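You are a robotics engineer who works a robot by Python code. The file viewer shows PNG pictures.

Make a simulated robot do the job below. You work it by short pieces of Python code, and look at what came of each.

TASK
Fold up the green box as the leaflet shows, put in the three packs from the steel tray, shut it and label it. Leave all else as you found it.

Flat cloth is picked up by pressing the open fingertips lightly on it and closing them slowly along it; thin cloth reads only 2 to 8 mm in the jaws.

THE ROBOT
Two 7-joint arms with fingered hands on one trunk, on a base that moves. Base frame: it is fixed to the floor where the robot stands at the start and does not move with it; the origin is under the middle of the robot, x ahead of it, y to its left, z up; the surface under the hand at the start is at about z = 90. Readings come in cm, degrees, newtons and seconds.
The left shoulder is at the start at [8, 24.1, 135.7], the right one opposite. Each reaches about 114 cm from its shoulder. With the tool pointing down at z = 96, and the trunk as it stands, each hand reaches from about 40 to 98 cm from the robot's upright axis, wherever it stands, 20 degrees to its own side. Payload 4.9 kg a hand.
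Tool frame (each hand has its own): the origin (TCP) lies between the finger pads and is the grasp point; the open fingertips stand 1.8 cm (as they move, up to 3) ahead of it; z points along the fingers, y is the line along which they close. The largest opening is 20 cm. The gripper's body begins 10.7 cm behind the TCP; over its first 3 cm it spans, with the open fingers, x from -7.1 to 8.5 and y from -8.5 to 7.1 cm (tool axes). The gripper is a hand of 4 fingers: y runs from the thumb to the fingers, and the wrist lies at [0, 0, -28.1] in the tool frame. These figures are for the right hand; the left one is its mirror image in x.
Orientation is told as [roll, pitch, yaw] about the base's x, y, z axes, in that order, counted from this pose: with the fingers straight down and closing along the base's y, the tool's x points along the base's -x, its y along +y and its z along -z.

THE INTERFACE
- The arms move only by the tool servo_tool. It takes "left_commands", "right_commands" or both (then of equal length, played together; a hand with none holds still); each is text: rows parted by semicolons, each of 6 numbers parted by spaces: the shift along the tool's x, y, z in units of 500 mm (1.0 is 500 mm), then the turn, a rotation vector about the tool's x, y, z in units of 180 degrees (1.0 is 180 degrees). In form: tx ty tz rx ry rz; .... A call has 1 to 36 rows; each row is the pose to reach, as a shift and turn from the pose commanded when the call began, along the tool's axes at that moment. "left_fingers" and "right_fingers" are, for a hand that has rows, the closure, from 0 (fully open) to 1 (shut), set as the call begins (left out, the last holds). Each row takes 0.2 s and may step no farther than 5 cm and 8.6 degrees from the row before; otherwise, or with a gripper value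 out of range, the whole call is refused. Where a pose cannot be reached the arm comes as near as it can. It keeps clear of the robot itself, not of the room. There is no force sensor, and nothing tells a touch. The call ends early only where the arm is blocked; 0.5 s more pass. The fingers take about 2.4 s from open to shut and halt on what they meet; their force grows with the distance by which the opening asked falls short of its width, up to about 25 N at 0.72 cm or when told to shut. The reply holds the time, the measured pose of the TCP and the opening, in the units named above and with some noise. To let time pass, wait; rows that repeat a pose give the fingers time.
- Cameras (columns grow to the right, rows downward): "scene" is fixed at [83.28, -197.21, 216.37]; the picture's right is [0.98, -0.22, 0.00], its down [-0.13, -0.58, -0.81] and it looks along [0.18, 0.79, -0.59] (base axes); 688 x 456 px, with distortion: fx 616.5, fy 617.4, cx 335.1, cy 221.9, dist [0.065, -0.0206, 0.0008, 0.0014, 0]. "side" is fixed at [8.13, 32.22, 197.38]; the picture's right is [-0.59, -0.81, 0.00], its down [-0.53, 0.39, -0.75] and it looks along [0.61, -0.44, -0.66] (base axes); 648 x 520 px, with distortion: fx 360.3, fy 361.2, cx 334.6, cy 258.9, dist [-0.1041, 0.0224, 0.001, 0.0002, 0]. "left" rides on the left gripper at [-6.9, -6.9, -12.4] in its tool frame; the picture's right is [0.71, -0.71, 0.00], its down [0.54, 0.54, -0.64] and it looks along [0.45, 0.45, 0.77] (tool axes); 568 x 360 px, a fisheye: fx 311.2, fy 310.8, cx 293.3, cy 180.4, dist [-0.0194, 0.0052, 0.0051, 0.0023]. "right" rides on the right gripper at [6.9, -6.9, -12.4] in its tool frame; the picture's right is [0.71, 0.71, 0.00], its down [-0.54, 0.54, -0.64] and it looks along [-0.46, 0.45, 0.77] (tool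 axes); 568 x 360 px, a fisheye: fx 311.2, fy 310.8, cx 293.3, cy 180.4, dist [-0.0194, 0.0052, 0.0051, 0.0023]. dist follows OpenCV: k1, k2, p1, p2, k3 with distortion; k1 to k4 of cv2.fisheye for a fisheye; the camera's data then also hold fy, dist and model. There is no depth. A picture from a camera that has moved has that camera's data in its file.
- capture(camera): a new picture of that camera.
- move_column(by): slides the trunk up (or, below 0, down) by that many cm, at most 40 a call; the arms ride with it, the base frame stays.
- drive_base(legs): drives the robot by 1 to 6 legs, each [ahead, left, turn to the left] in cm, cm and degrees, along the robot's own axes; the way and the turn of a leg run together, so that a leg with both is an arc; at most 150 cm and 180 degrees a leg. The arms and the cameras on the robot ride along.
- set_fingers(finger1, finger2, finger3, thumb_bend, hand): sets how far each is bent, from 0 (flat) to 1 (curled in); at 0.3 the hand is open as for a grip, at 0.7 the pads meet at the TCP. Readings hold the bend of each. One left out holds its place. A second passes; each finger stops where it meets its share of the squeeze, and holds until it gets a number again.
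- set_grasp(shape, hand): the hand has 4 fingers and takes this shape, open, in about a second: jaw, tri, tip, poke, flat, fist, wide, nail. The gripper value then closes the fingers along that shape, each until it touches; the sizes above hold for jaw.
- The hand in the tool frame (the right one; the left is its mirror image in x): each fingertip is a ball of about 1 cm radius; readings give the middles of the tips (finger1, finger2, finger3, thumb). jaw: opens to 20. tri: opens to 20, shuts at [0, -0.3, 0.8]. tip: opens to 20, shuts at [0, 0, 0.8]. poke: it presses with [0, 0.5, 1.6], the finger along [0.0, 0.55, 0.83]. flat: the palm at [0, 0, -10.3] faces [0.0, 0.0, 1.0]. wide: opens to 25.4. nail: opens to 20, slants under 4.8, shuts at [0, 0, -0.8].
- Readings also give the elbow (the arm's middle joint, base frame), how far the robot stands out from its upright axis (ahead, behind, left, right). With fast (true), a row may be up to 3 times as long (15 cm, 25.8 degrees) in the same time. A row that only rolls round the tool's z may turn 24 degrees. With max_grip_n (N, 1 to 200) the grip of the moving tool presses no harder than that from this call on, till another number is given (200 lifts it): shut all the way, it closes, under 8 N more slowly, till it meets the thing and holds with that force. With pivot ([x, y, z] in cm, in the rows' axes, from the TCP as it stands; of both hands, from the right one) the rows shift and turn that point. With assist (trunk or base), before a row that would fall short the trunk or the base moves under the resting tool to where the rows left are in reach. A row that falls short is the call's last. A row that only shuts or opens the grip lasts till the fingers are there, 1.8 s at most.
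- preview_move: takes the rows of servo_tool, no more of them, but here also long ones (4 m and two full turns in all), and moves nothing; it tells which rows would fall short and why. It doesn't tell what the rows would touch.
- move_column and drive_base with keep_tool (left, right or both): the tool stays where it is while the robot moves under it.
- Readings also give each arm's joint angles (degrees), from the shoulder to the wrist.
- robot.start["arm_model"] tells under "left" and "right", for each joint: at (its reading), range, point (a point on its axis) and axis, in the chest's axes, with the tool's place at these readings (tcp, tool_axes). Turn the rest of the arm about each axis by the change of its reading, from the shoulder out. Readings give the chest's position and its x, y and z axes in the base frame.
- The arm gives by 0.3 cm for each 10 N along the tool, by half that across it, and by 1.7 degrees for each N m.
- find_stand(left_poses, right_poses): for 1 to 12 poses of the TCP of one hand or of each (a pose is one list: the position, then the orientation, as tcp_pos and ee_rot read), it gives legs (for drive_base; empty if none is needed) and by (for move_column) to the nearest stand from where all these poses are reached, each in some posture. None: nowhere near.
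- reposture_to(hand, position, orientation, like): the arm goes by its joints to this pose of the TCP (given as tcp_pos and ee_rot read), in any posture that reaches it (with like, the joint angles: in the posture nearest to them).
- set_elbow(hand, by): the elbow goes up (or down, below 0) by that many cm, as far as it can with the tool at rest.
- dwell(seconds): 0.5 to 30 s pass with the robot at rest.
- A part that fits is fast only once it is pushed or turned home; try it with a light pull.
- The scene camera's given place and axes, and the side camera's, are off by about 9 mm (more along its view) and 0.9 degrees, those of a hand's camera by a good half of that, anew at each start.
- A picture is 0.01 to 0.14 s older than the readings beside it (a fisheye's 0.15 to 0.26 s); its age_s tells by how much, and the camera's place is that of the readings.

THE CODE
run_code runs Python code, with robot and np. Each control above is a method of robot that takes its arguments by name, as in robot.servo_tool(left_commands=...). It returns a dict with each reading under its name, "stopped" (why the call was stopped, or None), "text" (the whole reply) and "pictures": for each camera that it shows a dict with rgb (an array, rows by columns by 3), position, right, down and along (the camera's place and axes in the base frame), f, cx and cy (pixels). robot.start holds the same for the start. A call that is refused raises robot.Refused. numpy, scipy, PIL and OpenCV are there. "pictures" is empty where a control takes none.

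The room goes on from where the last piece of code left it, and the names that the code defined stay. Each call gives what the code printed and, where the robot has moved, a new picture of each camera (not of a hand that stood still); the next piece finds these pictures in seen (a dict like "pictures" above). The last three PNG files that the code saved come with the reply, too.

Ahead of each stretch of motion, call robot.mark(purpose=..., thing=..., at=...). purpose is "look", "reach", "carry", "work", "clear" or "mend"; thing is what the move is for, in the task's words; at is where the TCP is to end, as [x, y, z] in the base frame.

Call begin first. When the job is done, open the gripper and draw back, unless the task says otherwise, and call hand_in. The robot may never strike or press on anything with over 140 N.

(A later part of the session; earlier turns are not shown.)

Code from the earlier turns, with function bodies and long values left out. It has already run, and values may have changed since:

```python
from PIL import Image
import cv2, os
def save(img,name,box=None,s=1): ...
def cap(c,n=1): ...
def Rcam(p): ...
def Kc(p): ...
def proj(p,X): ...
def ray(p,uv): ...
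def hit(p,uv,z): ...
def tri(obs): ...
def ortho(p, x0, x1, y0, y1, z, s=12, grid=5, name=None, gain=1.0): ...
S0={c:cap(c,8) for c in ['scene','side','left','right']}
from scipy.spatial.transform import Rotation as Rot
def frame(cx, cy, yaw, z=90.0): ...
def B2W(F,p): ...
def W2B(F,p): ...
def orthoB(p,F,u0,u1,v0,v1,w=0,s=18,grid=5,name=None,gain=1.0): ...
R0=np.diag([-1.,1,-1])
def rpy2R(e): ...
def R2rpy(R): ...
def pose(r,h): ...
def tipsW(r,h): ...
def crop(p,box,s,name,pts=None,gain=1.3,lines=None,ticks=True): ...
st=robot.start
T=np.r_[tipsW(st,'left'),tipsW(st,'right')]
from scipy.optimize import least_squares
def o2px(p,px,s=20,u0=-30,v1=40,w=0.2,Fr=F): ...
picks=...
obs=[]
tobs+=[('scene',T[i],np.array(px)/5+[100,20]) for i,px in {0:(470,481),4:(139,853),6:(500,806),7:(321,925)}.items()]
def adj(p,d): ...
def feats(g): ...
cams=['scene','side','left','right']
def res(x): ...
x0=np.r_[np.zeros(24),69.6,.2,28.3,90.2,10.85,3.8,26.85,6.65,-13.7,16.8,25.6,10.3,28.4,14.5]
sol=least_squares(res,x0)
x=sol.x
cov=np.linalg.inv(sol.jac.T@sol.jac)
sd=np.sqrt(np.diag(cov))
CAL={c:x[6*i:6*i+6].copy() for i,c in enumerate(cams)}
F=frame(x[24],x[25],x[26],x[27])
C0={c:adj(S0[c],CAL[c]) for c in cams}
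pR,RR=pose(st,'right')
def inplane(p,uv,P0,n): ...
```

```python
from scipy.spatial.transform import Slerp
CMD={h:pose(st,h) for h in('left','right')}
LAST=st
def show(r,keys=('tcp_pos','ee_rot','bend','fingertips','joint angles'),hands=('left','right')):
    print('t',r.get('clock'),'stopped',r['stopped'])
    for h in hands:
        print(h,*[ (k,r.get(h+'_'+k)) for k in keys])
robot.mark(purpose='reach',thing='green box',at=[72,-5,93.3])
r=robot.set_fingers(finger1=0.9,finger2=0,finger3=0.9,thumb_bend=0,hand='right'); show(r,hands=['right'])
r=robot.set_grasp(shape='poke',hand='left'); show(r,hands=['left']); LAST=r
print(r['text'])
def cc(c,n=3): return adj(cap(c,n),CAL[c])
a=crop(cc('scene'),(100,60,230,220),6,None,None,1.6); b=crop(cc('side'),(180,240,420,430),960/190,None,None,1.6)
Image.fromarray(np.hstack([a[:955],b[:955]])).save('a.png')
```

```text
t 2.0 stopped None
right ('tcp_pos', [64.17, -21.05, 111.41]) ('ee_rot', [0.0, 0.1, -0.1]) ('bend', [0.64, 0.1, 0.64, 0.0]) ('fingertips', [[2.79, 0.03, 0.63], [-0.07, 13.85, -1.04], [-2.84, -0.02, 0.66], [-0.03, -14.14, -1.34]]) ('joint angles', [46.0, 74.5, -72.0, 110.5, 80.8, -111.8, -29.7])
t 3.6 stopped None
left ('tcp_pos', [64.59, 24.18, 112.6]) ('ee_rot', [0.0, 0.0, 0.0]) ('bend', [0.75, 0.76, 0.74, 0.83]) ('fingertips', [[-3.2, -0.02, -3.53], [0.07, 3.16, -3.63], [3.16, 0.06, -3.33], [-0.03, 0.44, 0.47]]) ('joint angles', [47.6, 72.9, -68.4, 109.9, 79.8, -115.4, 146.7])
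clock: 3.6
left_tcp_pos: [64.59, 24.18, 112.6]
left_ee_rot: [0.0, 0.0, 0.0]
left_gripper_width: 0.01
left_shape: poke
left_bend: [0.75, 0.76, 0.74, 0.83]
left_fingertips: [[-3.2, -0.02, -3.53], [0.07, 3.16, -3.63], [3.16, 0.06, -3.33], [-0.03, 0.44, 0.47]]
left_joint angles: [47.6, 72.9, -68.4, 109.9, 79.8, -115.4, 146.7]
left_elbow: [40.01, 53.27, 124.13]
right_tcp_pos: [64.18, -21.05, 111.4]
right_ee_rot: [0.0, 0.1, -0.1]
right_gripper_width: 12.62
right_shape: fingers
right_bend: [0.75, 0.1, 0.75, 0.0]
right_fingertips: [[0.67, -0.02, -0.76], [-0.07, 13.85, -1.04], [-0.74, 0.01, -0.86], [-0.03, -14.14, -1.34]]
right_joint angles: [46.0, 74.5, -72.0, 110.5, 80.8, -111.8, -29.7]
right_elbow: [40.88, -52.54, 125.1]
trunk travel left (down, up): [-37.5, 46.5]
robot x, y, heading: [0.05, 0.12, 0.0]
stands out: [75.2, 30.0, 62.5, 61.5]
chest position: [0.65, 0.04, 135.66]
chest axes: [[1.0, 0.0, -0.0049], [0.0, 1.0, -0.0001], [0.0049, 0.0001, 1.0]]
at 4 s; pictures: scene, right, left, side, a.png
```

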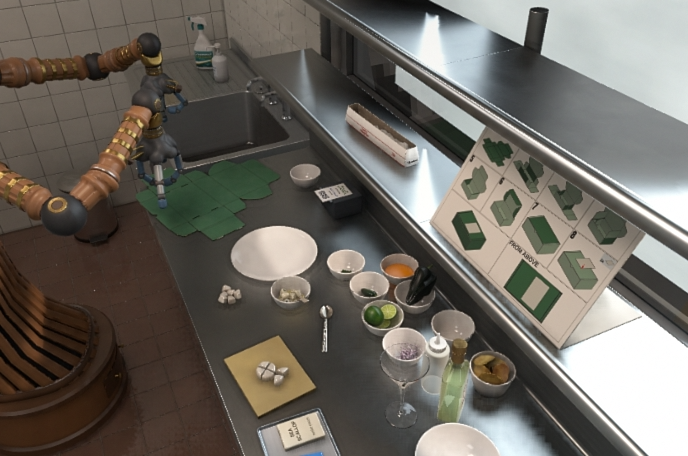

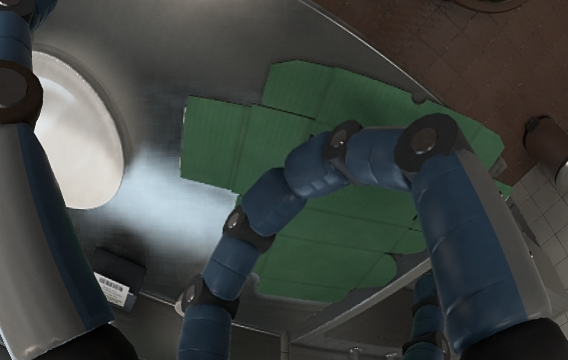

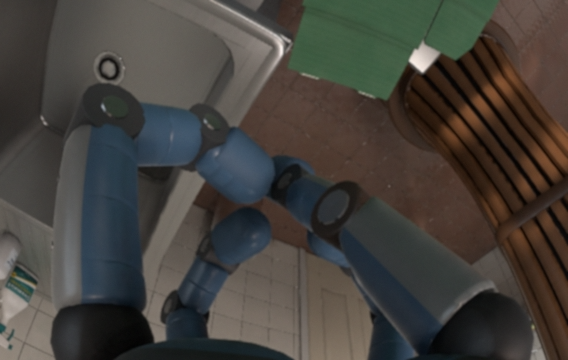

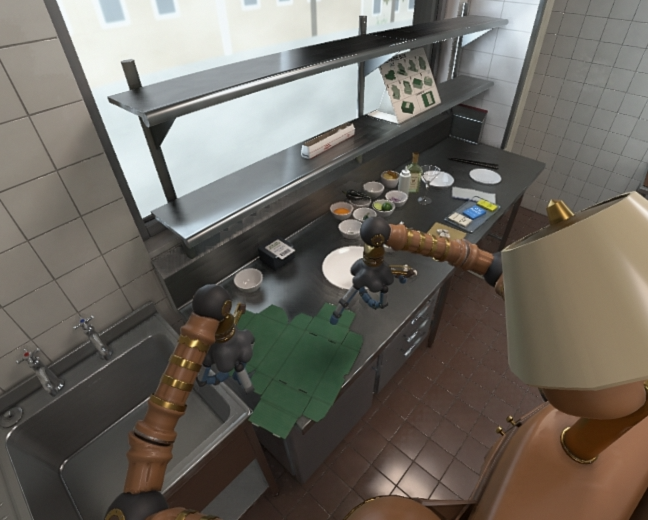

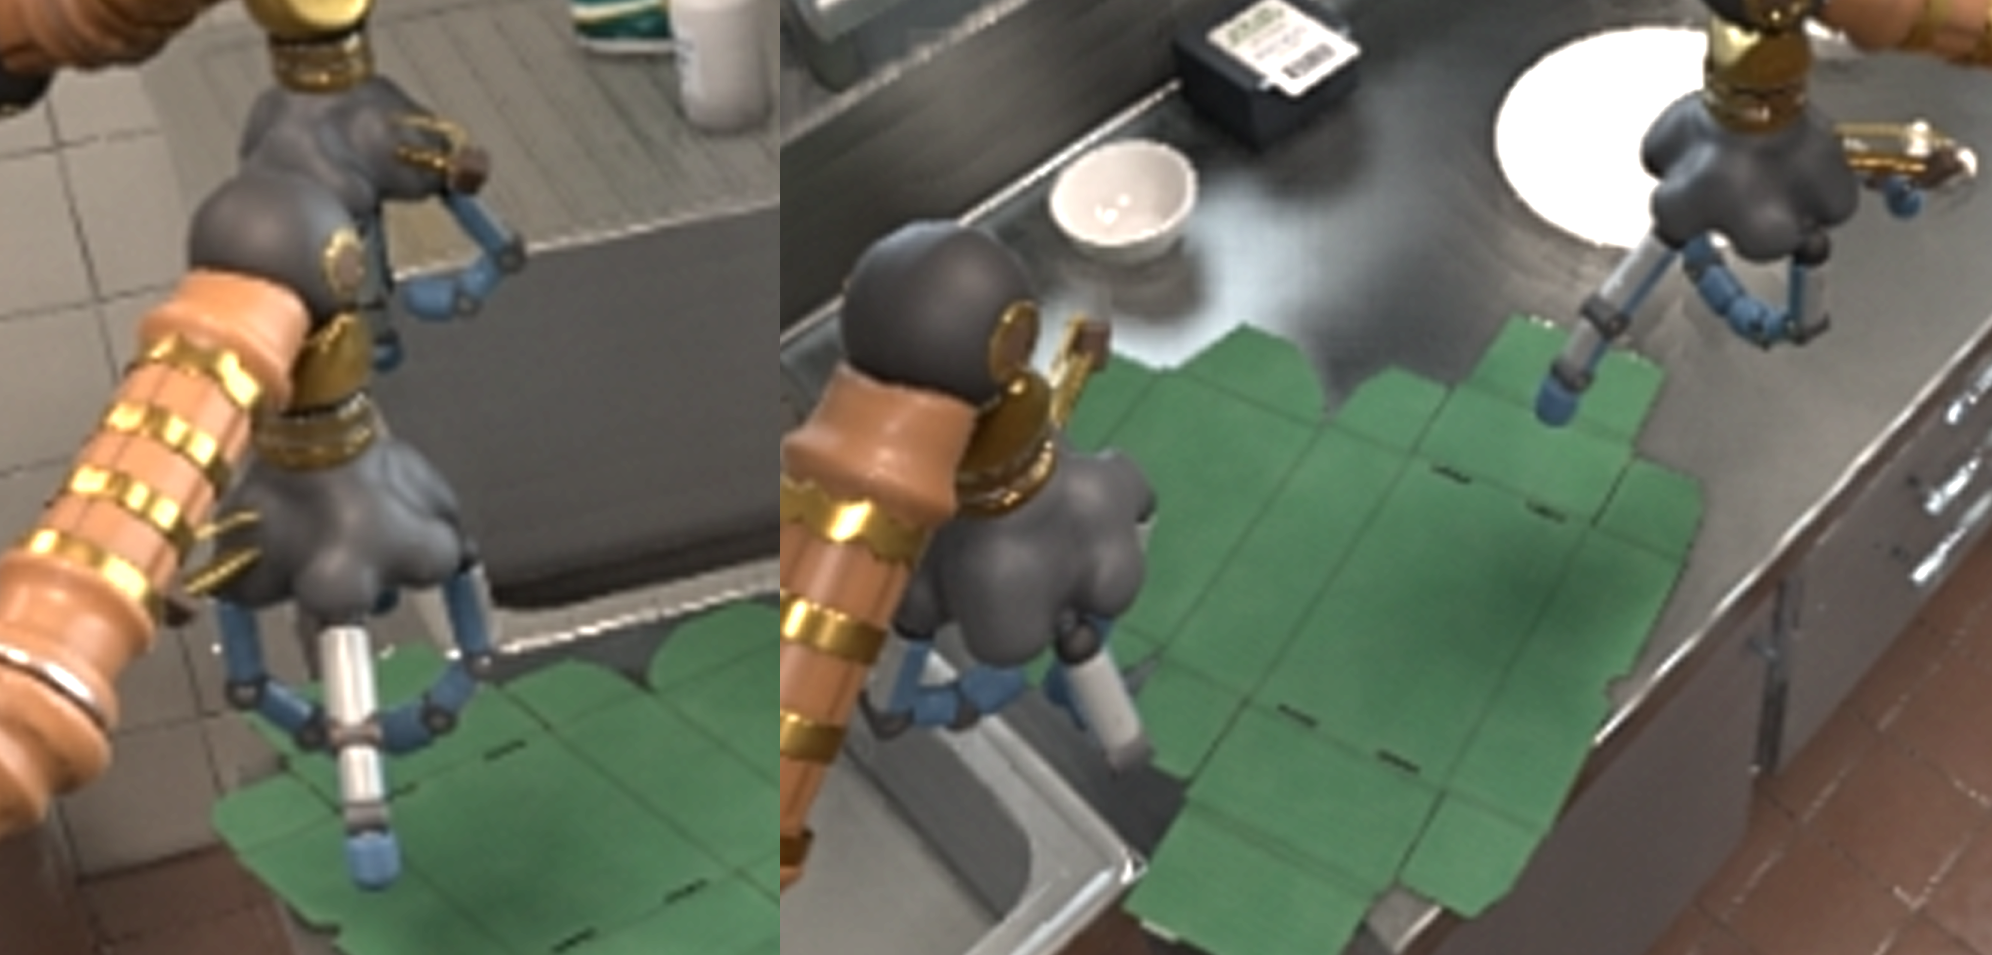

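```python
def unit(v): v=np.asarray(v,float); return v/np.linalg.norm(v)
BASE=np.array([5.8,-11.85]); L1,L2,L3=6.9,4.15,2.7
def chain2(r,z,da):
    # da: inward slant of the distal link in degrees
    tip=np.array([r,z]); a=np.radians(da); dip=tip-L3*np.array([-np.sin(a),np.cos(a)])
    d=dip-BASE; D=min(np.linalg.norm(d),L1+L2-1e-3); e=unit(d); n=np.array([e[1],-e[0]])
    A=np.arccos(np.clip((L1**2+D**2-L2**2)/(2*L1*D),-1,1))
    return np.array([BASE,BASE+L1*(np.cos(A)*e+np.sin(A)*n),dip,tip])
CURL=(3.2,-3.55,92); CONV=(1,0.8,0); OPEN=(11,0.8,-6); POKE=(-0.44,0.47,33); KISS=(0.7,-0.8,55)
def JW(r): return (r,0.8,0)
def fdirs(h):
    s=1 if h=='right' else -1
    return [np.array([s,0,0.]),np.array([0,1.,0]),np.array([-s,0,0.]),np.array([0,-1.,0])]
def handpts(h,fs,step=0.6):
    P=[];Rr=[];Lb=[]
    for i,(f,d) in enumerate(zip(fs,fdirs(h))):
        c=chain2(*f); c3=c[:,:1]*d+c[:,1:]*np.array([0,0,1.])
        for j in range(3):
            n=int(np.ceil(np.linalg.norm(c3[j+1]-c3[j])/step))
            for t in np.linspace(0,1,n+1)[1:]:
                P.append(c3[j]*(1-t)+c3[j+1]*t); Rr.append([1.12,1.05,1.02][j]); Lb.append('f%d%s'%(i,'pmd'[j]))
    for z,rr in[(-11.9,5.4),(-13.4,5.4),(-15,5.4)]:
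        for a in np.radians(np.arange(0,360,15)):
            P.append([rr*np.cos(a),rr*np.sin(a),z]);Rr.append(1.5);Lb.append('body')
    for z in(-13.5,):
        P.append([0,0,z]);Rr.append(3.2);Lb.append('body')
    for z in np.arange(-17,-26,-1.5): P.append([0,0,z]);Rr.append(3.8);Lb.append('neck')
    P.append([0,0,-28.4]);Rr.append(5);Lb.append('wrist')
    s=1 if h=='right' else -1
    for q in([6.9*s,-6.9,-12.6],[5.6*s,-5.6,-14.5]): P.append(q);Rr.append(1.6);Lb.append('cam')
    return np.array(P,float),np.array(Rr),np.array(Lb)
def handlines(h,fs):
    out=[]
    for f,d in zip(fs,fdirs(h)):
        c=chain2(*f); out.append(c[:,:1]*d+c[:,1:]*np.array([0,0,1.]))
    for z in(-10.5,-16.5):
        a=np.radians(np.arange(0,361,30)); out.append(np.c_[6.9*np.cos(a),6.9*np.sin(a),0*a+z])
    return out
# box model
G=dict(a=11.15,b=7.1,h=7.3,fu=11.0,ear=6.65,ow=7.45,sp=0.6,iw=7.15,ld=13.75,lu=10.1,df=6.45,tk=6.7)
def panels(A):
    g=G; out={}
    def rot(o,n,ang):
        a=np.radians(ang); return o*np.cos(a)+n*np.sin(a), n*np.cos(a)-o*np.sin(a)
    U,V,W=np.eye(3)
    def poly(p0,o,t,pts): return np.array([p0+o*a+t*b for a,b in pts])
    out['base']=np.array([[-g['a'],-g['b'],0],[g['a'],-g['b'],0],[g['a'],g['b'],0],[-g['a'],g['b'],0]])
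    for nm,sv in(('F',-1),('B',1)):
        o,n=rot(sv*V,W,A.get(nm,0)); p0=sv*V*g['b']
        out[nm]=poly(p0,o,U,[(0,-g['fu']),(0,g['fu']),(g['h'],g['fu']),(g['h'],-g['fu'])])
        for sn,su in(('L',-1),('R',1)):
            e,_=rot(su*U,n,A.get('e'+nm+sn,0))
            out['e'+nm+sn]=poly(p0+su*U*g['fu'],e,o,[(0,.3),(6.65,.3),(6.65,5.6),(4.5,6.8),(0,7.05)])
        if nm=='B':
            p1=p0+o*g['h']; o2,n2=rot(o,n,A.get('lid',0))
            out['lid']=poly(p1,o2,U,[(0,-g['lu']),(0,g['lu']),(g['ld'],g['lu']),(g['ld'],-g['lu'])])
            for sn,su in(('L',-1),('R',1)):
                e,_=rot(su*U,n2,A.get('d'+sn,0))
                out['d'+sn]=poly(p1+su*U*g['lu'],e,o2,[(0,.25),(2.3,.8),(4.2,2.6),(6.35,5.9),(6.45,8),(6.4,10.95),(0,13.45)])
            o3,_=rot(o2,n2,A.get('tk',0))
            out['tk']=poly(p1+o2*g['ld'],o3,U,[(0,-9.75),(0,9.75),(5,9.75),(6.2,9.2),(6.7,8),(6.7,-8),(6.2,-9.2),(5,-9.75)])
    for sn,su in(('L',-1),('R',1)):
        o,n=rot(su*U,W,A.get('o'+sn,0)); p0=su*U*g['a']
        out['o'+sn]=poly(p0,o,V,[(0,-7.15),(0,7.15),(g['ow'],7.15),(g['ow'],-7.15)])
        k=A.get('i'+sn,0); p1=p0+o*g['ow']; o2,n2=rot(o,n,k/2); p2=p1+o2*g['sp']; o3,_=rot(o2,n2,k/2)
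        out['s'+sn]=poly(p1,o2,V,[(0,-6.8),(0,6.8),(.6,6.8),(.6,-6.8)])
        out['i'+sn]=poly(p2,o3,V,[(0,-6.8),(0,6.8),(g['iw'],6.52),(g['iw'],-6.52)])
    return out
def dpoly(P,poly):
    n=unit(np.cross(poly[1]-poly[0],poly[2]-poly[1])); h=(P-poly[0])@n
    ins=np.ones(len(P),bool); dm=np.full(len(P),1e9)
    for i in range(len(poly)):
        a=poly[i]; e=poly[(i+1)%len(poly)]-a
        ins&=(np.cross(e,P-a)@n)>=0
        t=np.clip((P-a)@e/(e@e),0,1); dm=np.minimum(dm,np.linalg.norm(P-a-t[:,None]*e,axis=1))
    return np.where(ins,np.abs(h),dm)
corner=B2W(F,[-21.5,-9.4,0]); FC=frame(corner[0],corner[1],12.45,90.22)   # counter frame: along, depth, up
def dbox(P,lo,hi):
    q=np.maximum(np.array(lo)-P,P-np.array(hi)); return np.linalg.norm(np.maximum(q,0),axis=1)+np.minimum(q.max(1),0)
def clear(h,fs,ps,Fr=None,A=None,thr=1.0,other=None,skip=()):
    P,Rr,Lb=handpts(h,fs); Wp=ps[0]+P@ps[1].T; out={}
    def put(k,d):
        i=np.argmin(d)
        if d[i]<thr and k not in skip: out[k]=(round(float(d[i]),2),str(Lb[i]))
    Q=W2B(FC,Wp)
    put('counter',dbox(Q,[0,0,-80],[240,72,0])-Rr); put('sink',dbox(Q,[-100,15.6,-30],[-5.3,80,0.1])-Rr)
    put('plate',np.maximum(np.hypot(Wp[:,0]-97,Wp[:,1]+39.5)-14,Wp[:,2]-93)-Rr)
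    if A is not None:
        B=W2B(Fr,Wp)
        for k,pl in panels(A).items(): put(k,dpoly(B,pl)-Rr-0.08)
    if other is not None:
        P2,R2,_=handpts(other[0],other[1]); W2=other[2][0]+P2@other[2][1].T
        D=np.linalg.norm(Wp[:,None]-W2[None],axis=2)-R2[None]; 
        d=D.min(1)-Rr; i=np.argmin(d)
        if d[i]<4: out['hand']=(round(float(d[i]),2),str(Lb[i]))
    return out
def boxlines(Fr,A): return [B2W(Fr,np.r_[p,p[:1]]) for p in panels(A).values()]
def ori(Fr,z,y):
    z=unit(z); y=np.asarray(y,float); y=unit(y-z*(y@z)); return Fr['R']@np.array([np.cross(y,z),y,z]).T
def at(Fr,pt,R,local=(0,0,0)): return (B2W(Fr,pt)-R@np.asarray(local,float),R)
def interp(a,b,t):
    rv=Rot.from_matrix(a[1].T@b[1]).as_rotvec(); return (a[0]*(1-t)+b[0]*t,a[1]@Rot.from_rotvec(rv*t).as_matrix())
def pdist(a,b): return np.linalg.norm(a[0]-b[0]),np.degrees(np.linalg.norm(Rot.from_matrix(a[1].T@b[1]).as_rotvec()))
def seg(a,b,dp=4.0,da=7.5,n=None):
    d,an=pdist(a,b); n=n or max(1,int(np.ceil(max(d/dp,an/da)))); return [interp(a,b,(i+1)/n) for i in range(n)]
def rowstr(c,L):
    return '; '.join(' '.join('%.5f'%v for v in np.r_[c[1].T@(p-c[0])/50,Rot.from_matrix(c[1].T@R).as_rotvec()/np.pi]) for p,R in L)
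def preview(left=None,right=None):
    kw={}
    n=max(len(left or []),len(right or []))
    for h,L in(('left',left),('right',right)):
        if L: kw[h+'_commands']=rowstr(CMD[h],L+[L[-1]]*(n-len(L)))
    return robot.preview_move(**kw)['text']
def run(left=None,right=None,lf=None,rf=None,**extra):
    global LAST
    n=max(len(left or []),len(right or [])); Ls={h:L+[L[-1]]*(n-len(L)) for h,L in(('left',left),('right',right)) if L}
    for i in range(0,n,36):
        kw=dict(extra)
        for h,L in Ls.items(): kw[h+'_commands']=rowstr(CMD[h],L[i:i+36])
        if i==0:
            if lf is not None: kw['left_fingers']=lf
            if rf is not None: kw['right_fingers']=rf
        r=robot.servo_tool(**kw); LAST=r
        for h,L in Ls.items():
            CMD[h]=L[i:i+36][-1]; m=pose(r,h); d,a=pdist(m,CMD[h])
            print(h,'err',m[0]-CMD[h][0],round(a,1),'pos',m[0],'j',r[h+'_joint angles'])
        if r['stopped']:
            print('STOPPED',r['stopped'])
            for h in Ls: CMD[h]=pose(r,h)
            break
    return r
CMD={h:pose(LAST,h) for h in('left','right')}
fsL=[CURL,CURL,CURL,POKE]; fsR=[KISS,(13.9,-1.1,-20),KISS,(14.1,-1.3,-20)]
ln=[CMD['left'][0]+l@CMD['left'][1].T for l in handlines('left',fsL)]+[CMD['right'][0]+l@CMD['right'][1].T for l in handlines('right',fsR)]+boxlines(F,{})
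crop(cc('left'),(0,0,568,360),2,'a.png',None,1.5,ln[:4]+ln[12:]); crop(cc('right'),(0,0,568,360),2,'b.png',None,1.5,ln[6:10]+ln[12:])
crop(cc('side'),(180,240,420,450),5,'c.png',None,1.6,ln)
```

```text
at 4 s; pictures: a.png, b.png, c.png
```

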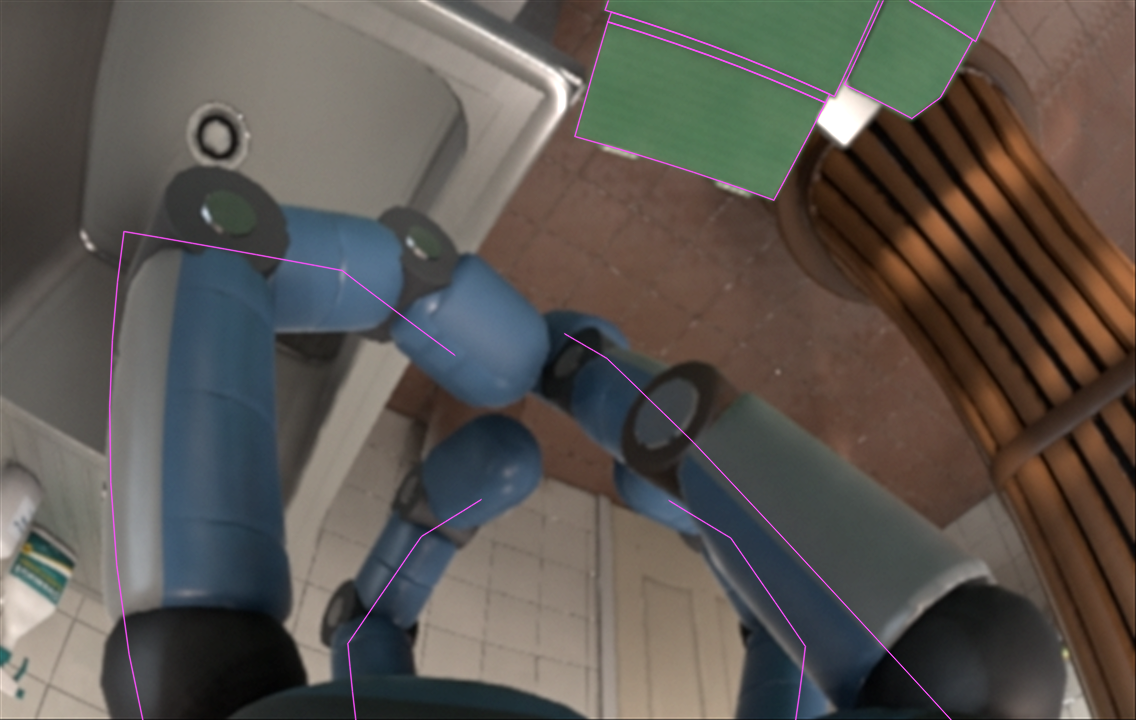

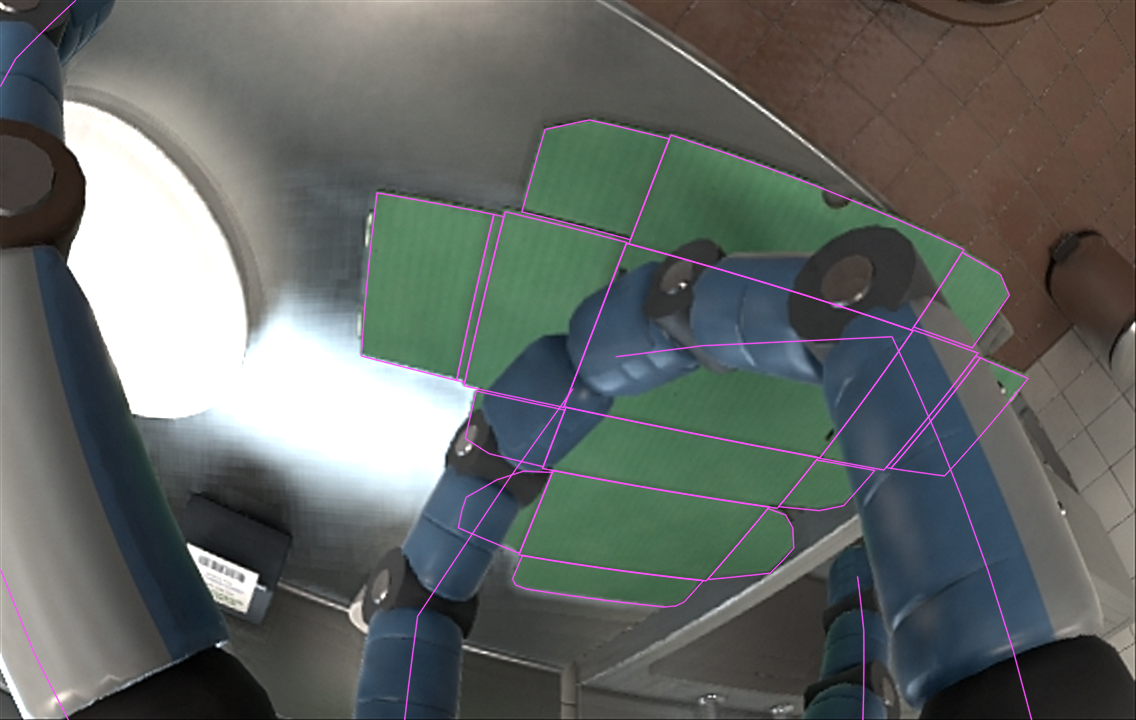

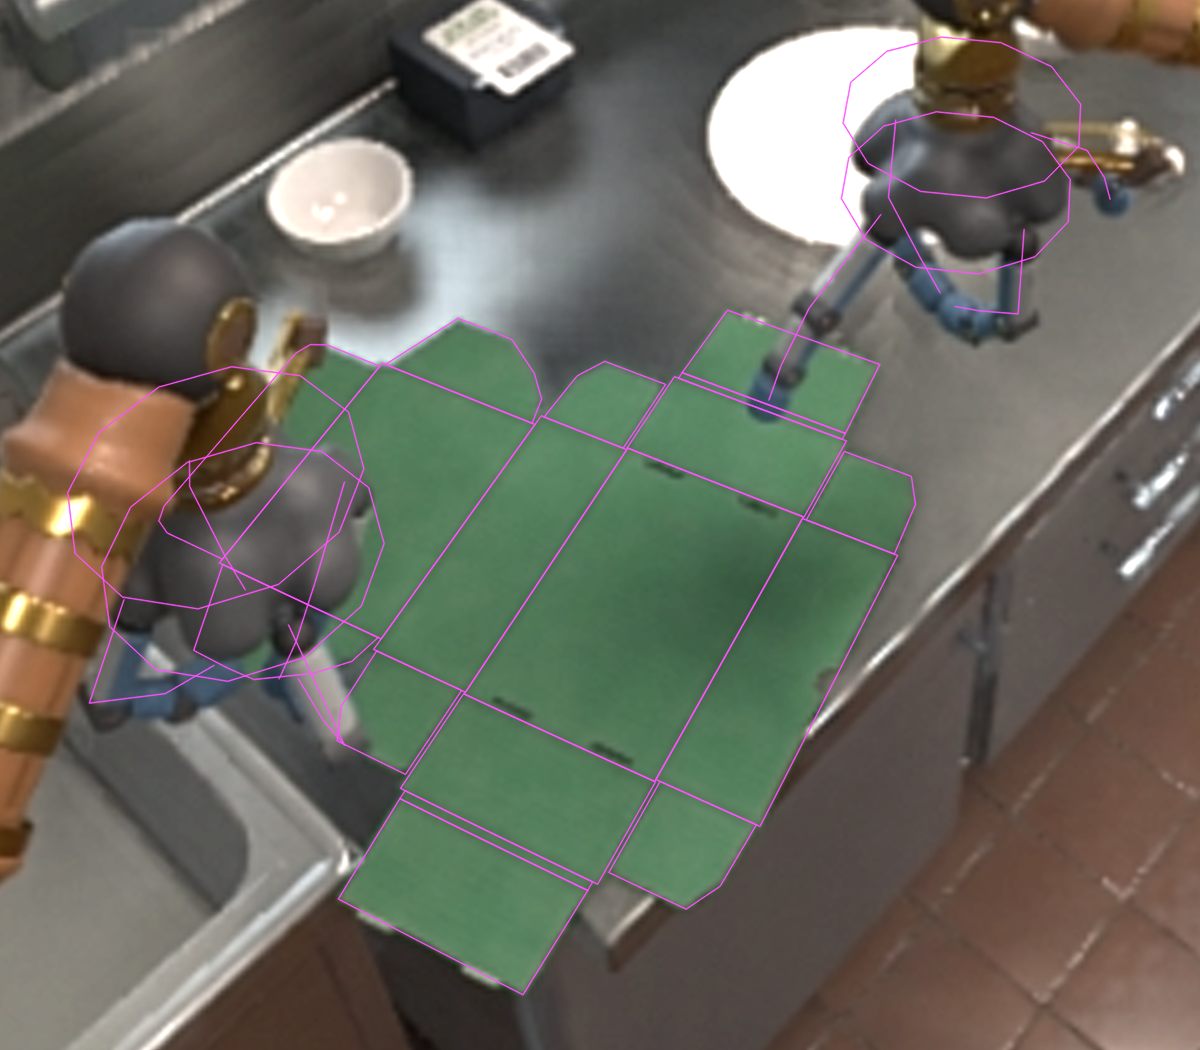

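```python
pl,pr=cc('left',1),cc('right',1)
for nm,p,h,uv,n in [('curl PIP',pl,'left',(228,210),[0,-1,0]),('curl DIP',pl,'left',(423,242),[0,-1,0]),('poke PIP',pl,'left',(665,412),[-1,0,0]),('poke DIP',pl,'left',(578,358),[-1,0,0]),('kiss PIP',pr,'right',(848,278),[0,-1,0]),('kiss DIP',pr,'right',(680,277),[0,-1,0]),('0 PIP',pr,'right',(20,175),[1,0,0])]:
    P0,R_=CMD[h]; nw=R_@np.array(n,float); X=inplane(p,np.array(uv)/2,P0+1.0*nw,nw); print(nm,(X-P0)@R_)
# planned drag: 4 cm toward the robot along the counter's left edge
DRAG=-4.0*FC['R'][:,1]
F1=frame(F['o'][0]+DRAG[0],F['o'][1]+DRAG[1],F['yaw'],F['o'][2])
def spat(Fr,tip,az,el,roll=0,r=11,zz=0.8):
    # splayed thumb below; az: heading from +u toward +v; el: below the horizontal
    a,e=np.radians([az,el]); z=np.array([np.cos(a)*np.cos(e),np.sin(a)*np.cos(e),-np.sin(e)])
    R=ori(Fr,z,[0,0,1]) if el<89 else ori(Fr,z,[np.cos(a),np.sin(a),0]); R=R@Rot.from_euler('z',roll,degrees=True).as_matrix()
    return at(Fr,tip,R,[0,-r,zz])
fsS=[CURL,CURL,CURL,OPEN]
dl=panels({})['dL']
def depth_in(pt):
    P=np.array([[pt[0],pt[1],0.]]); 
    if dpoly(P,dl)[0]>1e-6: return -dpoly(P,dl)[0]
    return min(np.linalg.norm(P[0]-a-np.clip((P[0]-a)@(b-a)/((b-a)@(b-a)),0,1)*(b-a)) for a,b in zip(dl[:-1],dl[1:]))
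for az in(-75,-60,-45,-30,0,30,45,60):
  for el in(30,40,50):
    best=None
    for v in np.arange(18,27,1.0):
        for a in(1.35,):
            u=-21.5+(v+9.4)*0.283-a/0.962
            for w in(-1.6,-2.2,-2.8,-3.4):
                c=clear('left',fsS,spat(F1,[u,v,w],az,el),F1,{},thr=3)
                ms=c.get('sink',(3,))[0]; mb=min([x[0] for k,x in c.items() if k not in('sink','counter')]+[3])
                if ms>0.3 and mb>0:
                    d=depth_in((u,v))
                    if best is None or d>best[0]: best=(round(d,2),round(u,1),v,w,ms,mb)
    print(az,el,best)
```

```text
curl PIP [-8.02 -1.   -5.23]
curl DIP [-4.95 -1.   -2.6 ]
poke PIP [-1.   -3.1  -5.71]
poke DIP [-1.   -1.13 -2.73]
kiss PIP [ 6.09 -1.   -4.47]
kiss DIP [ 3.33 -1.   -1.49]
0 PIP [  1.   -10.41  -6.59]
-75 30 (np.float64(1.54), np.float64(-13.2), np.float64(25.0), -2.8, 1.26, 0.08)
-75 40 (np.float64(0.71), np.float64(-12.9), np.float64(26.0), -2.8, 1.69, 0.29)
-75 50 None
-60 30 (np.float64(1.54), np.float64(-13.2), np.float64(25.0), -2.8, 0.6, 0.07)
-60 40 (np.float64(0.71), np.float64(-12.9), np.float64(26.0), -2.8, 1.19, 0.28)
-60 50 None
-45 30 (np.float64(0.71), np.float64(-12.9), np.float64(26.0), -2.2, 0.43, 0.19)
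-45 40 (np.float64(0.71), np.float64(-12.9), np.float64(26.0), -2.8, 0.82, 0.14)
-45 50 None
-30 30 None
-30 40 (np.float64(0.71), np.float64(-12.9), np.float64(26.0), -3.4, 0.35, 0.08)
-30 50 None
0 30 (np.float64(-0.17), np.float64(-15.1), np.float64(18.0), -1.6, 0.53, 0.22)
0 40 (np.float64(0.62), np.float64(-14.9), np.float64(19.0), -2.8, 0.6, 0.07)
0 50 (np.float64(-0.17), np.float64(-15.1), np.float64(18.0), -3.4, 1.12, 0.53)
30 30 (np.float64(1.4), np.float64(-14.6), np.float64(20.0), -3.4, 0.41, 0.54)
30 40 (np.float64(0.62), np.float64(-14.9), np.float64(19.0), -2.8, 1.24, 0.39)
30 50 (np.float64(0.62), np.float64(-14.9), np.float64(19.0), -3.4, 1.61, 0.04)
45 30 (np.float64(1.4), np.float64(-14.6), np.float64(20.0), -3.4, 1.14, 0.5)
45 40 (np.float64(0.62), np.float64(-14.9), np.float64(19.0), -2.8, 1.75, 0.35)
45 50 (np.float64(-0.17), np.float64(-15.1), np.float64(18.0), -3.4, 2.01, 0.76)
60 30 (np.float64(1.4), np.float64(-14.6), np.float64(20.0), -3.4, 2.03, 0.31)
60 40 (np.float64(0.62), np.float64(-14.9), np.float64(19.0), -2.8, 2.34, 0.18)
60 50 (np.float64(-0.17), np.float64(-15.1), np.float64(18.0), -3.4, 2.47, 0.63)
at 4 s; pictures: none, as the robot has not moved
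```

```python
AM=robot.start['arm_model']
def fk(h,q,chest=None):
    m=AM[h]; R=np.eye(3); t=np.zeros(3); pts=[]
    for i in range(7):
        p=np.array(m['point'][i]); Ri=Rot.from_rotvec(np.array(m['axis'][i])*np.radians(q[i]-m['at'][i])).as_matrix()
        pts.append(R@p+t); t=t+R@(p-Ri@p); R=R@Ri
    P=R@np.array(m['tcp'])+t; Rt=R@np.array(m['tool_axes']).T
    cp,cR=chest
    return cp+cR@P,cR@Rt,cp+np.array(pts)@cR.T
def chest_of(r): return np.array(r['chest position']),np.array(r['chest axes']).T
def chest_at(x,y,hd,dz=0):
    R=Rot.from_euler('z',hd,degrees=True).as_matrix(); return np.array([x,y,135.66+dz])+R@[0.6,-0.08,0],R@chest_of(st)[1]
def ik(h,ps,q0,chest,w=0.01):
    rg=np.array(AM[h]['range']); q0=np.clip(np.array(q0,float),rg[:,0]+.1,rg[:,1]-.1)
    def f(q):
        P,R,_=fk(h,q,chest); return np.r_[P-ps[0],np.degrees(Rot.from_matrix(ps[1].T@R).as_rotvec())*.5,(q-q0)*w]
    s=least_squares(f,q0,bounds=(rg[:,0],rg[:,1]),max_nfev=30); return s.x,np.linalg.norm(s.fun[:6])
def ikpath(h,L,q0=None,chest=None,every=3):
    q=np.array(q0 if q0 is not None else LAST[h+'_joint angles']); chest=chest or chest_of(LAST)
    for i,ps in enumerate(L):
        q,e=ik(h,ps,q,chest)
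        if e>0.2 or i%every==0 or i==len(L)-1: print(i,np.round(q),'err %.2f'%e,'elbow',np.round(fk(h,q,chest)[2][3]))
    return q
print(fk('right',LAST['right_joint angles'],chest_of(LAST))[0],LAST['right_tcp_pos'])
DRAG=-5.0*FC['R'][:,1]
F1=frame(F['o'][0]+DRAG[0],F['o'][1]+DRAG[1],F['yaw'],F['o'][2])
def lidpt(u,r,th,n=-1.2):
    a=np.radians(th); return [u,7.1+r*np.cos(a)-n*np.sin(a),r*np.sin(a)+n*np.cos(a)]
def lidplan(Fr,az=-55):
    ent=[spat(Fr,[-13.6,30.3,4],az,33),spat(Fr,[-13.0,28.6,0],az,33),spat(Fr,[-13.0,27.6,-2.3],az,33),spat(Fr,[-13.3,25.4,-2.5],az,33)]
    up=[spat(Fr,[-13.4,24.8,-0.6],az,28),spat(Fr,[-13.2,24.2,1.5],az,22)]
    for th,u,r,el,a in[(20,-12,16.5,16,az),(30,-11,16,12,az),(40,-10,15.5,8,az+3),(50,-9.5,15,6,az+6),(60,-9,14.5,5,az+9),(70,-9,14,5,az+10),(80,-9,13.5,5,az+10),(90,-9,13,5,az+10),(100,-9,12.5,5,az+10),(110,-9,12,5,az+10)]:
        up.append(spat(Fr,lidpt(u,r,th),a,el))
    return ent,up
ent,up=lidplan(F1)
HOLD=[(0.8,0.0,28),JW(5.5),(0.8,0.0,28),JW(5.5)]
def holdR(Fr,u,v,tilt,w=1.0):
    t=np.radians(tilt); return at(Fr,[u,v,w],ori(Fr,[0,np.sin(t),-np.cos(t)],[-1,0,0]),[0,0,0.8])
hR=holdR(F1,9,-1.5,35)
for p in ent: print(clear('left',fsS,p,F1,{},thr=2))
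def rest(h,fs,ps,Fr,A,key,names,lo,hi,sg=1):
    P,Rr,Lb=handpts(h,fs); m=np.char.startswith(Lb,'f3'); B=W2B(Fr,ps[0]+P[m]@ps[1].T)
    for th in np.arange(hi,lo,-1.0):
        pl=panels({**A,key:th})
        for k in names:
            d=dpoly(B,pl[k])-Rr[m]-0.15
            if d.min()<0: return th+1,k,Lb[m][np.argmin(d)],np.round(B[np.argmin(d)],1)
    return lo,None,None,None
th=0
for p in up:
    th,k,lb,b=rest('left',fsS,p,F1,{},'B',['dL','lid','tk','B','eBL'],0,th+25)
    print(th,k,lb,b,clear('left',fsS,p,F1,{'B':th},thr=2,other=('right',HOLD,hR)),'| R',clear('right',HOLD,hR,F1,{'B':th},thr=1.5,skip=('base','oR','counter')))
for stand in[(0,0,0),(8,0,0)]:
    ch=chest_at(*stand,dz=5); print(stand)
    L=seg(CMD['left'],ent[0],8,15)+ent[1:]+up; ikpath('left',L,chest=ch,every=4)
    ikpath('right',seg(CMD['right'],hR,8,15),chest=ch,every=9)
```

```text
[ 63.73 -21.12 111.66] [64.18, -21.05, 111.4]
{}
{'counter': (1.15, 'f3d'), 'sink': (1.29, 'f3m'), 'lid': (1.83, 'f3d'), 'dL': (0.65, 'f3d')}
{'counter': (0.87, 'f3d'), 'sink': (0.36, 'f3m'), 'dL': (1.2, 'f3d')}
{'counter': (0.56, 'f3d'), 'sink': (0.53, 'f3m'), 'dL': (0.09, 'f3m')}
7.0 dL f3m [-14.9  26.9   1.3] {'counter': (0.49, 'f3d'), 'sink': (1.23, 'f3m'), 'dL': (0.25, 'f3m')} | R {'F': (1.42, 'f0m')}
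13.0 dL f3m [-14.8  26.4   3.2] {'counter': (1.02, 'f3d'), 'dL': (0.27, 'f3m')} | R {'F': (1.42, 'f0m')}
22.0 dL f3m [-13.9  25.7   6.2] {'lid': (1.5, 'f3d'), 'dL': (0.11, 'f3m')} | R {'F': (1.42, 'f0m')}
30.0 dL f3m [-13.2  24.7   8.8] {'lid': (0.4, 'f3d'), 'dL': (0.09, 'f3m')} | R {'F': (1.42, 'f0m')}
40.0 dL f3d [-10.   19.7   9. ] {'lid': (0.1, 'f3d'), 'dL': (0.1, 'f3d'), 'tk': (1.8, 'f2m')} | R {'F': (1.42, 'f0m')}
50.0 dL f3d [-9.5 17.7 10.7] {'lid': (0.1, 'f3d'), 'dL': (0.24, 'f3d'), 'tk': (-0.21, 'f2m')} | R {'F': (1.42, 'f0m')}
60.0 lid f3d [-9.  15.4 12. ] {'lid': (0.1, 'f3d'), 'dL': (0.53, 'f3d'), 'tk': (-0.97, 'f2d')} | R {'F': (1.42, 'f0m')}
70.0 lid f3d [-9.  13.  12.7] {'lid': (0.1, 'f3d'), 'dL': (0.53, 'f3d'), 'tk': (0.59, 'f2d')} | R {'F': (1.42, 'f0m')}
80.0 lid f3d [-9.  10.6 13.1] {'lid': (0.1, 'f3d'), 'dL': (0.53, 'f3d'), 'tk': (1.25, 'f1d')} | R {'F': (1.42, 'f0m')}
90.0 lid f3d [-9.   8.3 13. ] {'lid': (0.1, 'f3d'), 'dL': (0.53, 'f3d')} | R {'F': (1.42, 'f0m')}
100.0 lid f3d [-9.   6.1 12.5] {'lid': (0.1, 'f3d'), 'dL': (0.53, 'f3d')} | R {'F': (1.42, 'f0m')}
110.0 lid f3d [-9.   4.1 11.7] {'lid': (0.1, 'f3d'), 'dL': (0.53, 'f3d')} | R {'F': (1.42, 'f0m')}
(0, 0, 0)
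0 [  44.   70.  -72.  100.   78. -115.  154.] err 0.00 elbow [ 41.  51. 127.]
4 [  23.  101. -128.   56.  143.  -93.  172.] err 0.02 elbow [ 50.  39. 147.]
5 [  14.   99. -147.   40.  164.  -98.  172.] err 0.56 elbow [ 52.  33. 144.]
6 [   8.   84. -145.    7.  164. -115.  172.] err 4.58 elbow [ 52.  28. 132.]
7 [   9.   80. -141.    2.  164. -115.  172.] err 10.80 elbow [ 51.  28. 130.]
8 [  12.   79. -137.    2.  164. -115.  172.] err 17.26 elbow [ 51.  30. 129.]
9 [  14.   77. -132.    2.  164. -113.  172.] err 23.79 elbow [ 50.  32. 128.]
10 [  17.   73. -125.    2.  164. -109.  172.] err 30.15 elbow [ 49.  33. 126.]
11 [  17.   70. -123.    2.  164. -106.  172.] err 29.47 elbow [ 48.  33. 123.]
12 [  17.   68. -122.    2.  164. -104.  172.] err 28.97 elbow [ 48.  32. 122.]
13 [  17.   67. -122.    2.  164. -106.  172.] err 28.75 elbow [ 48.  32. 121.]
14 [  17.   69. -123.    2.  164. -111.  172.] err 29.10 elbow [ 48.  32. 122.]
15 [  17.   70. -123.    2.  164. -115.  172.] err 29.60 elbow [ 48.  32. 123.]
16 [  16.   70. -120.    2.  164. -115.  172.] err 30.77 elbow [ 49.  32. 124.]
17 [  15.   70. -118.    2.  164. -115.  172.] err 31.84 elbow [ 49.  31. 124.]
18 [  15.   69. -112.    2.  164. -115.  172.] err 33.34 elbow [ 49.  31. 123.]
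19 [  15.   68. -108.    2.  164. -115.  172.] err 34.44 elbow [ 49.  31. 123.]
20 [  14.   67. -103.    2.  164. -115.  172.] err 35.35 elbow [ 48.  30. 122.]
21 [  14.   66. -101.    2.  164. -115.  172.] err 35.90 elbow [ 48.  30. 122.]
22 [  13.   65. -100.    2.  164. -115.  172.] err 36.27 elbow [ 48.  29. 121.]
23 [  12.   63.  -99.    2.  164. -115.  172.] err 36.52 elbow [ 48.  28. 120.]
24 [  11.   62.  -98.    2.  164. -115.  172.] err 36.61 elbow [ 47.  27. 119.]
25 [  10.   60.  -97.    2.  164. -115.  172.] err 36.53 elbow [ 47.  27. 118.]
0 [ 50.  66. -84. 116.  63. -96. -38.] err 0.01 elbow [ 38. -53. 123.]
2 [  57.   56. -104.  116.   33.  -65.  -52.] err 0.01 elbow [ 31. -53. 115.]
(8, 0, 0)
0 [  51.   70.  -76.  114.   82. -115.  163.] err 0.00 elbow [ 46.  54. 126.]
1 [  48.   71.  -77.  105.   87. -115.  172.] err 0.23 elbow [ 48.  53. 127.]
4 [  27.  112. -138.   78.  153.  -79.  172.] err 0.01 elbow [ 55.  41. 155.]
5 [  22.  109. -146.   68.  164.  -84.  172.] err 2.07 elbow [ 57.  38. 152.]
6 [  21.   99. -144.   51.  164.  -96.  172.] err 7.57 elbow [ 58.  38. 145.]
7 [  13.   82. -142.   13.  164. -115.  172.] err 11.87 elbow [ 59.  31. 131.]
8 [  13.   77. -138.    4.  164. -115.  172.] err 17.22 elbow [ 58.  31. 127.]
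9 [  15.   74. -133.    2.  164. -115.  172.] err 22.97 elbow [ 58.  32. 126.]
10 [  17.   72. -129.    2.  164. -115.  172.] err 29.02 elbow [ 57.  33. 124.]
11 [  17.   68. -127.    2.  164. -113.  172.] err 28.40 elbow [ 56.  33. 122.]
12 [  17.   66. -126.    2.  164. -112.  172.] err 27.93 elbow [ 55.  33. 121.]
13 [  17.   65. -126.    2.  164. -113.  172.] err 27.94 elbow [ 55.  32. 120.]
14 [  17.   66. -125.    2.  164. -115.  172.] err 28.11 elbow [ 55.  32. 120.]
15 [  17.   66. -123.    2.  164. -115.  172.] err 28.69 elbow [ 55.  33. 121.]
16 [  17.   68. -121.    4.  164. -115.  172.] err 30.15 elbow [ 56.  33. 122.]
17 [  21.   71. -123.   14.  164. -115.  172.] err 31.39 elbow [ 56.  35. 124.]
18 [  22.   71. -120.   18.  164. -115.  172.] err 33.07 elbow [ 56.  36. 124.]
19 [  23.   70. -116.   20.  164. -115.  172.] err 34.49 elbow [ 56.  37. 124.]
20 [  23.   68. -113.   20.  164. -115.  172.] err 35.78 elbow [ 55.  37. 123.]
21 [  24.   68. -113.   24.  164. -115.  172.] err 36.60 elbow [ 55.  37. 123.]
22 [  25.   68. -114.   28.  164. -115.  172.] err 37.11 elbow [ 55.  38. 123.]
23 [  26.   68. -115.   31.  164. -115.  172.] err 37.46 elbow [ 54.  39. 122.]
24 [  27.   67. -115.   33.  164. -115.  172.] err 37.63 elbow [ 54.  39. 121.]
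25 [  26.   65. -115.   33.  164. -115.  172.] err 37.62 elbow [ 53.  38. 120.]
0 [  55.   64.  -88.  128.   62. -100.  -32.] err 0.01 elbow [ 42. -55. 122.]
2 [  64.   57. -113.  127.   27.  -68.  -45.] err 0.01 elbow [ 36. -55. 115.]
at 4 s; pictures: none, as the robot has not moved
```

```python
def spat(Fr,tip,az,el,roll=0,r=11,zz=0.8,h='left'):
    # finger3 splayed below; az: heading from +u toward +v; el: below the horizontal
    a,e=np.radians([az,el]); z=np.array([np.cos(a)*np.cos(e),np.sin(a)*np.cos(e),-np.sin(e)])
    s=1 if h=='left' else -1
    R=ori(Fr,z,[-s*np.sin(a),s*np.cos(a),0])@Rot.from_euler('z',roll,degrees=True).as_matrix()
    return at(Fr,tip,R,[s*r,0,zz])
WIDE=(14.1,-1.3,-30)
fsS=[CURL,CURL,OPEN,WIDE]
def rest(h,fs,ps,Fr,A,key,names,lo,hi,fing='f2'):
    P,Rr,Lb=handpts(h,fs); m=np.char.startswith(Lb,fing); B=W2B(Fr,ps[0]+P[m]@ps[1].T)
    for th in np.arange(hi,lo,-1.0):
        pl=panels({**A,key:th})
        for k in names:
            d=dpoly(B,pl[k])-Rr[m]-0.15
            if d.min()<0: return th+1,k,str(Lb[m][np.argmin(d)]),np.round(B[np.argmin(d)],1)
    return lo,None,None,None
def lidplan(Fr,az=-55,du=0):
    ent=[spat(Fr,[-14.6+du,31,4.5],az,35),spat(Fr,[-13.2+du,28.8,0.3],az,35),spat(Fr,[-12.9+du,27.6,-2.0],az,35),spat(Fr,[-13.3+du,25.6,-2.3],az,35)]
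    up=[spat(Fr,[-13.5+du,24.8,-0.6],az,30),spat(Fr,[-13.2+du,24.2,1.6],az,23)]
    for th,u,r,el,a in[(20,-12,17,16,az),(30,-11.5,17.5,11,az),(40,-11.5,17.5,7,az+3),(50,-11.5,17.5,5,az+6),(60,-11.5,17,5,az+9),(70,-11,16,5,az+10),(80,-10.5,15,5,az+10),(90,-10,14,5,az+10),(100,-9.5,13,5,az+10),(110,-9,12,5,az+10)]:
        up.append(spat(Fr,lidpt(u,r,th),a,el))
    return ent,up
ent,up=lidplan(F1)
HOLD=[KISS,JW(3.5),KISS,JW(3.5)]
hR=holdR(F1,6.2,-2.5,25)
for p in ent: print(clear('left',fsS,p,F1,{},thr=2))
th=0
for p in up:
    th,k,lb,b=rest('left',fsS,p,F1,{},'B',['dL','lid','tk','B','eBL'],0,th+25)
    print(th,k,lb,b,clear('left',fsS,p,F1,{'B':th},thr=2,other=('right',HOLD,hR)),'| R',clear('right',HOLD,hR,F1,{'B':th},thr=2.5,skip=('base','oR','counter')))
for stand in[(0,0,0),(8,0,0)]:
    ch=chest_at(*stand,dz=0); print(stand)
    L=seg(CMD['left'],ent[0],8,15)+ent[1:]+up; ikpath('left',L,chest=ch,every=4)
    ikpath('right',seg(CMD['right'],hR,8,15),chest=ch,every=9)
```

```text
{}
{'counter': (1.43, 'f2d'), 'sink': (1.4, 'f2d'), 'dL': (0.94, 'f2d')}
{'counter': (0.77, 'f2d'), 'sink': (0.66, 'f2m'), 'dL': (0.93, 'f2d')}
{'counter': (0.61, 'f2d'), 'sink': (0.7, 'f2m'), 'dL': (-0.0, 'f2d')}
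7.0 dL f2m [-14.9  26.8   1.4] {'counter': (0.59, 'f2d'), 'sink': (1.22, 'f2m'), 'dL': (0.17, 'f2m')} | R {'F': (1.57, 'f0m')}
13.0 dL f2m [-14.8  26.4   3.3] {'counter': (1.1, 'f2d'), 'dL': (0.15, 'f2m')} | R {'F': (1.57, 'f0m')}
22.0 dL f2m [-13.7  25.9   6. ] {'lid': (1.51, 'f2d'), 'dL': (0.31, 'f2m')} | R {'F': (1.57, 'f0m')}
30.0 dL f2d [-11.5  22.9   7.7] {'lid': (0.74, 'f2d'), 'dL': (0.1, 'f2d')} | R {'F': (1.57, 'f0m')}
40.0 dL f2d [-11.5  21.3  10.3] {'lid': (0.74, 'f2d'), 'dL': (0.1, 'f2d')} | R {'F': (1.57, 'f0m')}
50.0 dL f2d [-11.5  19.3  12.6] {'lid': (0.74, 'f2d'), 'dL': (0.1, 'f2d'), 'tk': (1.9, 'f1m')} | R {'F': (1.57, 'f0m')}
60.0 dL f2d [-11.5  16.6  14.1] {'lid': (0.74, 'f2d'), 'dL': (0.1, 'f2d'), 'tk': (1.63, 'f1d')} | R {'F': (1.57, 'f0m')}
70.0 dL f2d [-11.   13.7  14.6] {'lid': (0.4, 'f2d'), 'dL': (0.1, 'f2d'), 'tk': (1.65, 'f1d')} | R {'F': (1.57, 'f0m')}
80.0 dL f2d [-10.5  10.9  14.6] {'lid': (0.16, 'f2d'), 'dL': (0.1, 'f2d')} | R {'F': (1.57, 'f0m')}
90.0 dL f2d [-10.    8.3  14. ] {'lid': (0.1, 'f2d'), 'dL': (0.1, 'f2d')} | R {'F': (1.57, 'f0m')}
100.0 dL f2d [-9.5  6.  13. ] {'lid': (0.1, 'f2d'), 'dL': (0.24, 'f2d')} | R {'F': (1.57, 'f0m')}
110.0 lid f2d [-9.   4.1 11.7] {'lid': (0.1, 'f2d'), 'dL': (0.53, 'f2d')} | R {'F': (1.57, 'f0m'), 'lid': (1.87, 'f2p')}
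(0, 0, 0)
0 [  49.   71.  -68.  108.   78. -109.  130.] err 0.00 elbow [ 39.  54. 122.]
4 [ 48.  63. -62.  87.  89. -95.  62.] err 0.01 elbow [ 38.  52. 117.]
8 [  17.   77.  -55.   12.  101. -111.  -26.] err 1.47 elbow [ 51.  33. 128.]
9 [  15.   74.  -56.   11.  101. -109.  -28.] err 0.84 elbow [ 51.  32. 126.]
10 [  15.   73.  -56.   11.  101. -108.  -29.] err 0.49 elbow [ 51.  32. 125.]
12 [  22.   67.  -54.   26.  104. -110.  -20.] err 0.01 elbow [ 48.  36. 121.]
13 [  17.   72.  -54.   12.  109. -115.  -25.] err 0.39 elbow [ 50.  34. 124.]
14 [  19.   74.  -73.   14.  135. -115.  -23.] err 1.25 elbow [ 50.  35. 124.]
15 [  21.   76.  -92.   16.  157. -115.  -22.] err 1.52 elbow [ 50.  36. 125.]
16 [  23.   76.  -90.   18.  161. -115.  -18.] err 0.00 elbow [ 50.  37. 125.]
20 [ 50.  74. -91.  75. 161. -81.  -5.] err 0.00 elbow [ 39.  54. 123.]
23 [ 53.  71. -95.  86. 158. -72.  -4.] err 0.00 elbow [ 36.  55. 121.]
0 [  46.   70.  -79.  115.   69. -102.  -36.] err 0.00 elbow [ 40. -52. 121.]
2 [ 49.  61. -96. 118.  45. -80. -49.] err 0.01 elbow [ 37. -51. 113.]
(8, 0, 0)
0 [  55.   68.  -68.  121.   81. -112.  138.] err 0.00 elbow [ 43.  56. 120.]
4 [ 56.  58. -64. 102.  89. -98.  69.] err 0.01 elbow [ 40.  54. 113.]
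8 [  34.   64.  -57.   53.  104. -110.   -5.] err 0.02 elbow [ 52.  44. 118.]
12 [  38.   55.  -58.   62.  105. -107.   -2.] err 0.00 elbow [ 48.  45. 112.]
16 [  37.   54.  -48.   60.  124. -111.    8.] err 0.01 elbow [ 48.  44. 112.]
20 [ 47.  40. -50.  92. 122. -98.  26.] err 0.00 elbow [ 39.  45. 103.]
23 [ 51.  32. -53. 101. 116. -96.  28.] err 0.00 elbow [35. 42. 99.]
0 [  51.   67.  -81.  128.   70. -106.  -29.] err 0.01 elbow [ 45. -54. 119.]
2 [  54.   60. -103.  130.   41.  -83.  -42.] err 0.01 elbow [ 42. -53. 113.]
at 4 s; pictures: none, as the robot has not moved
```

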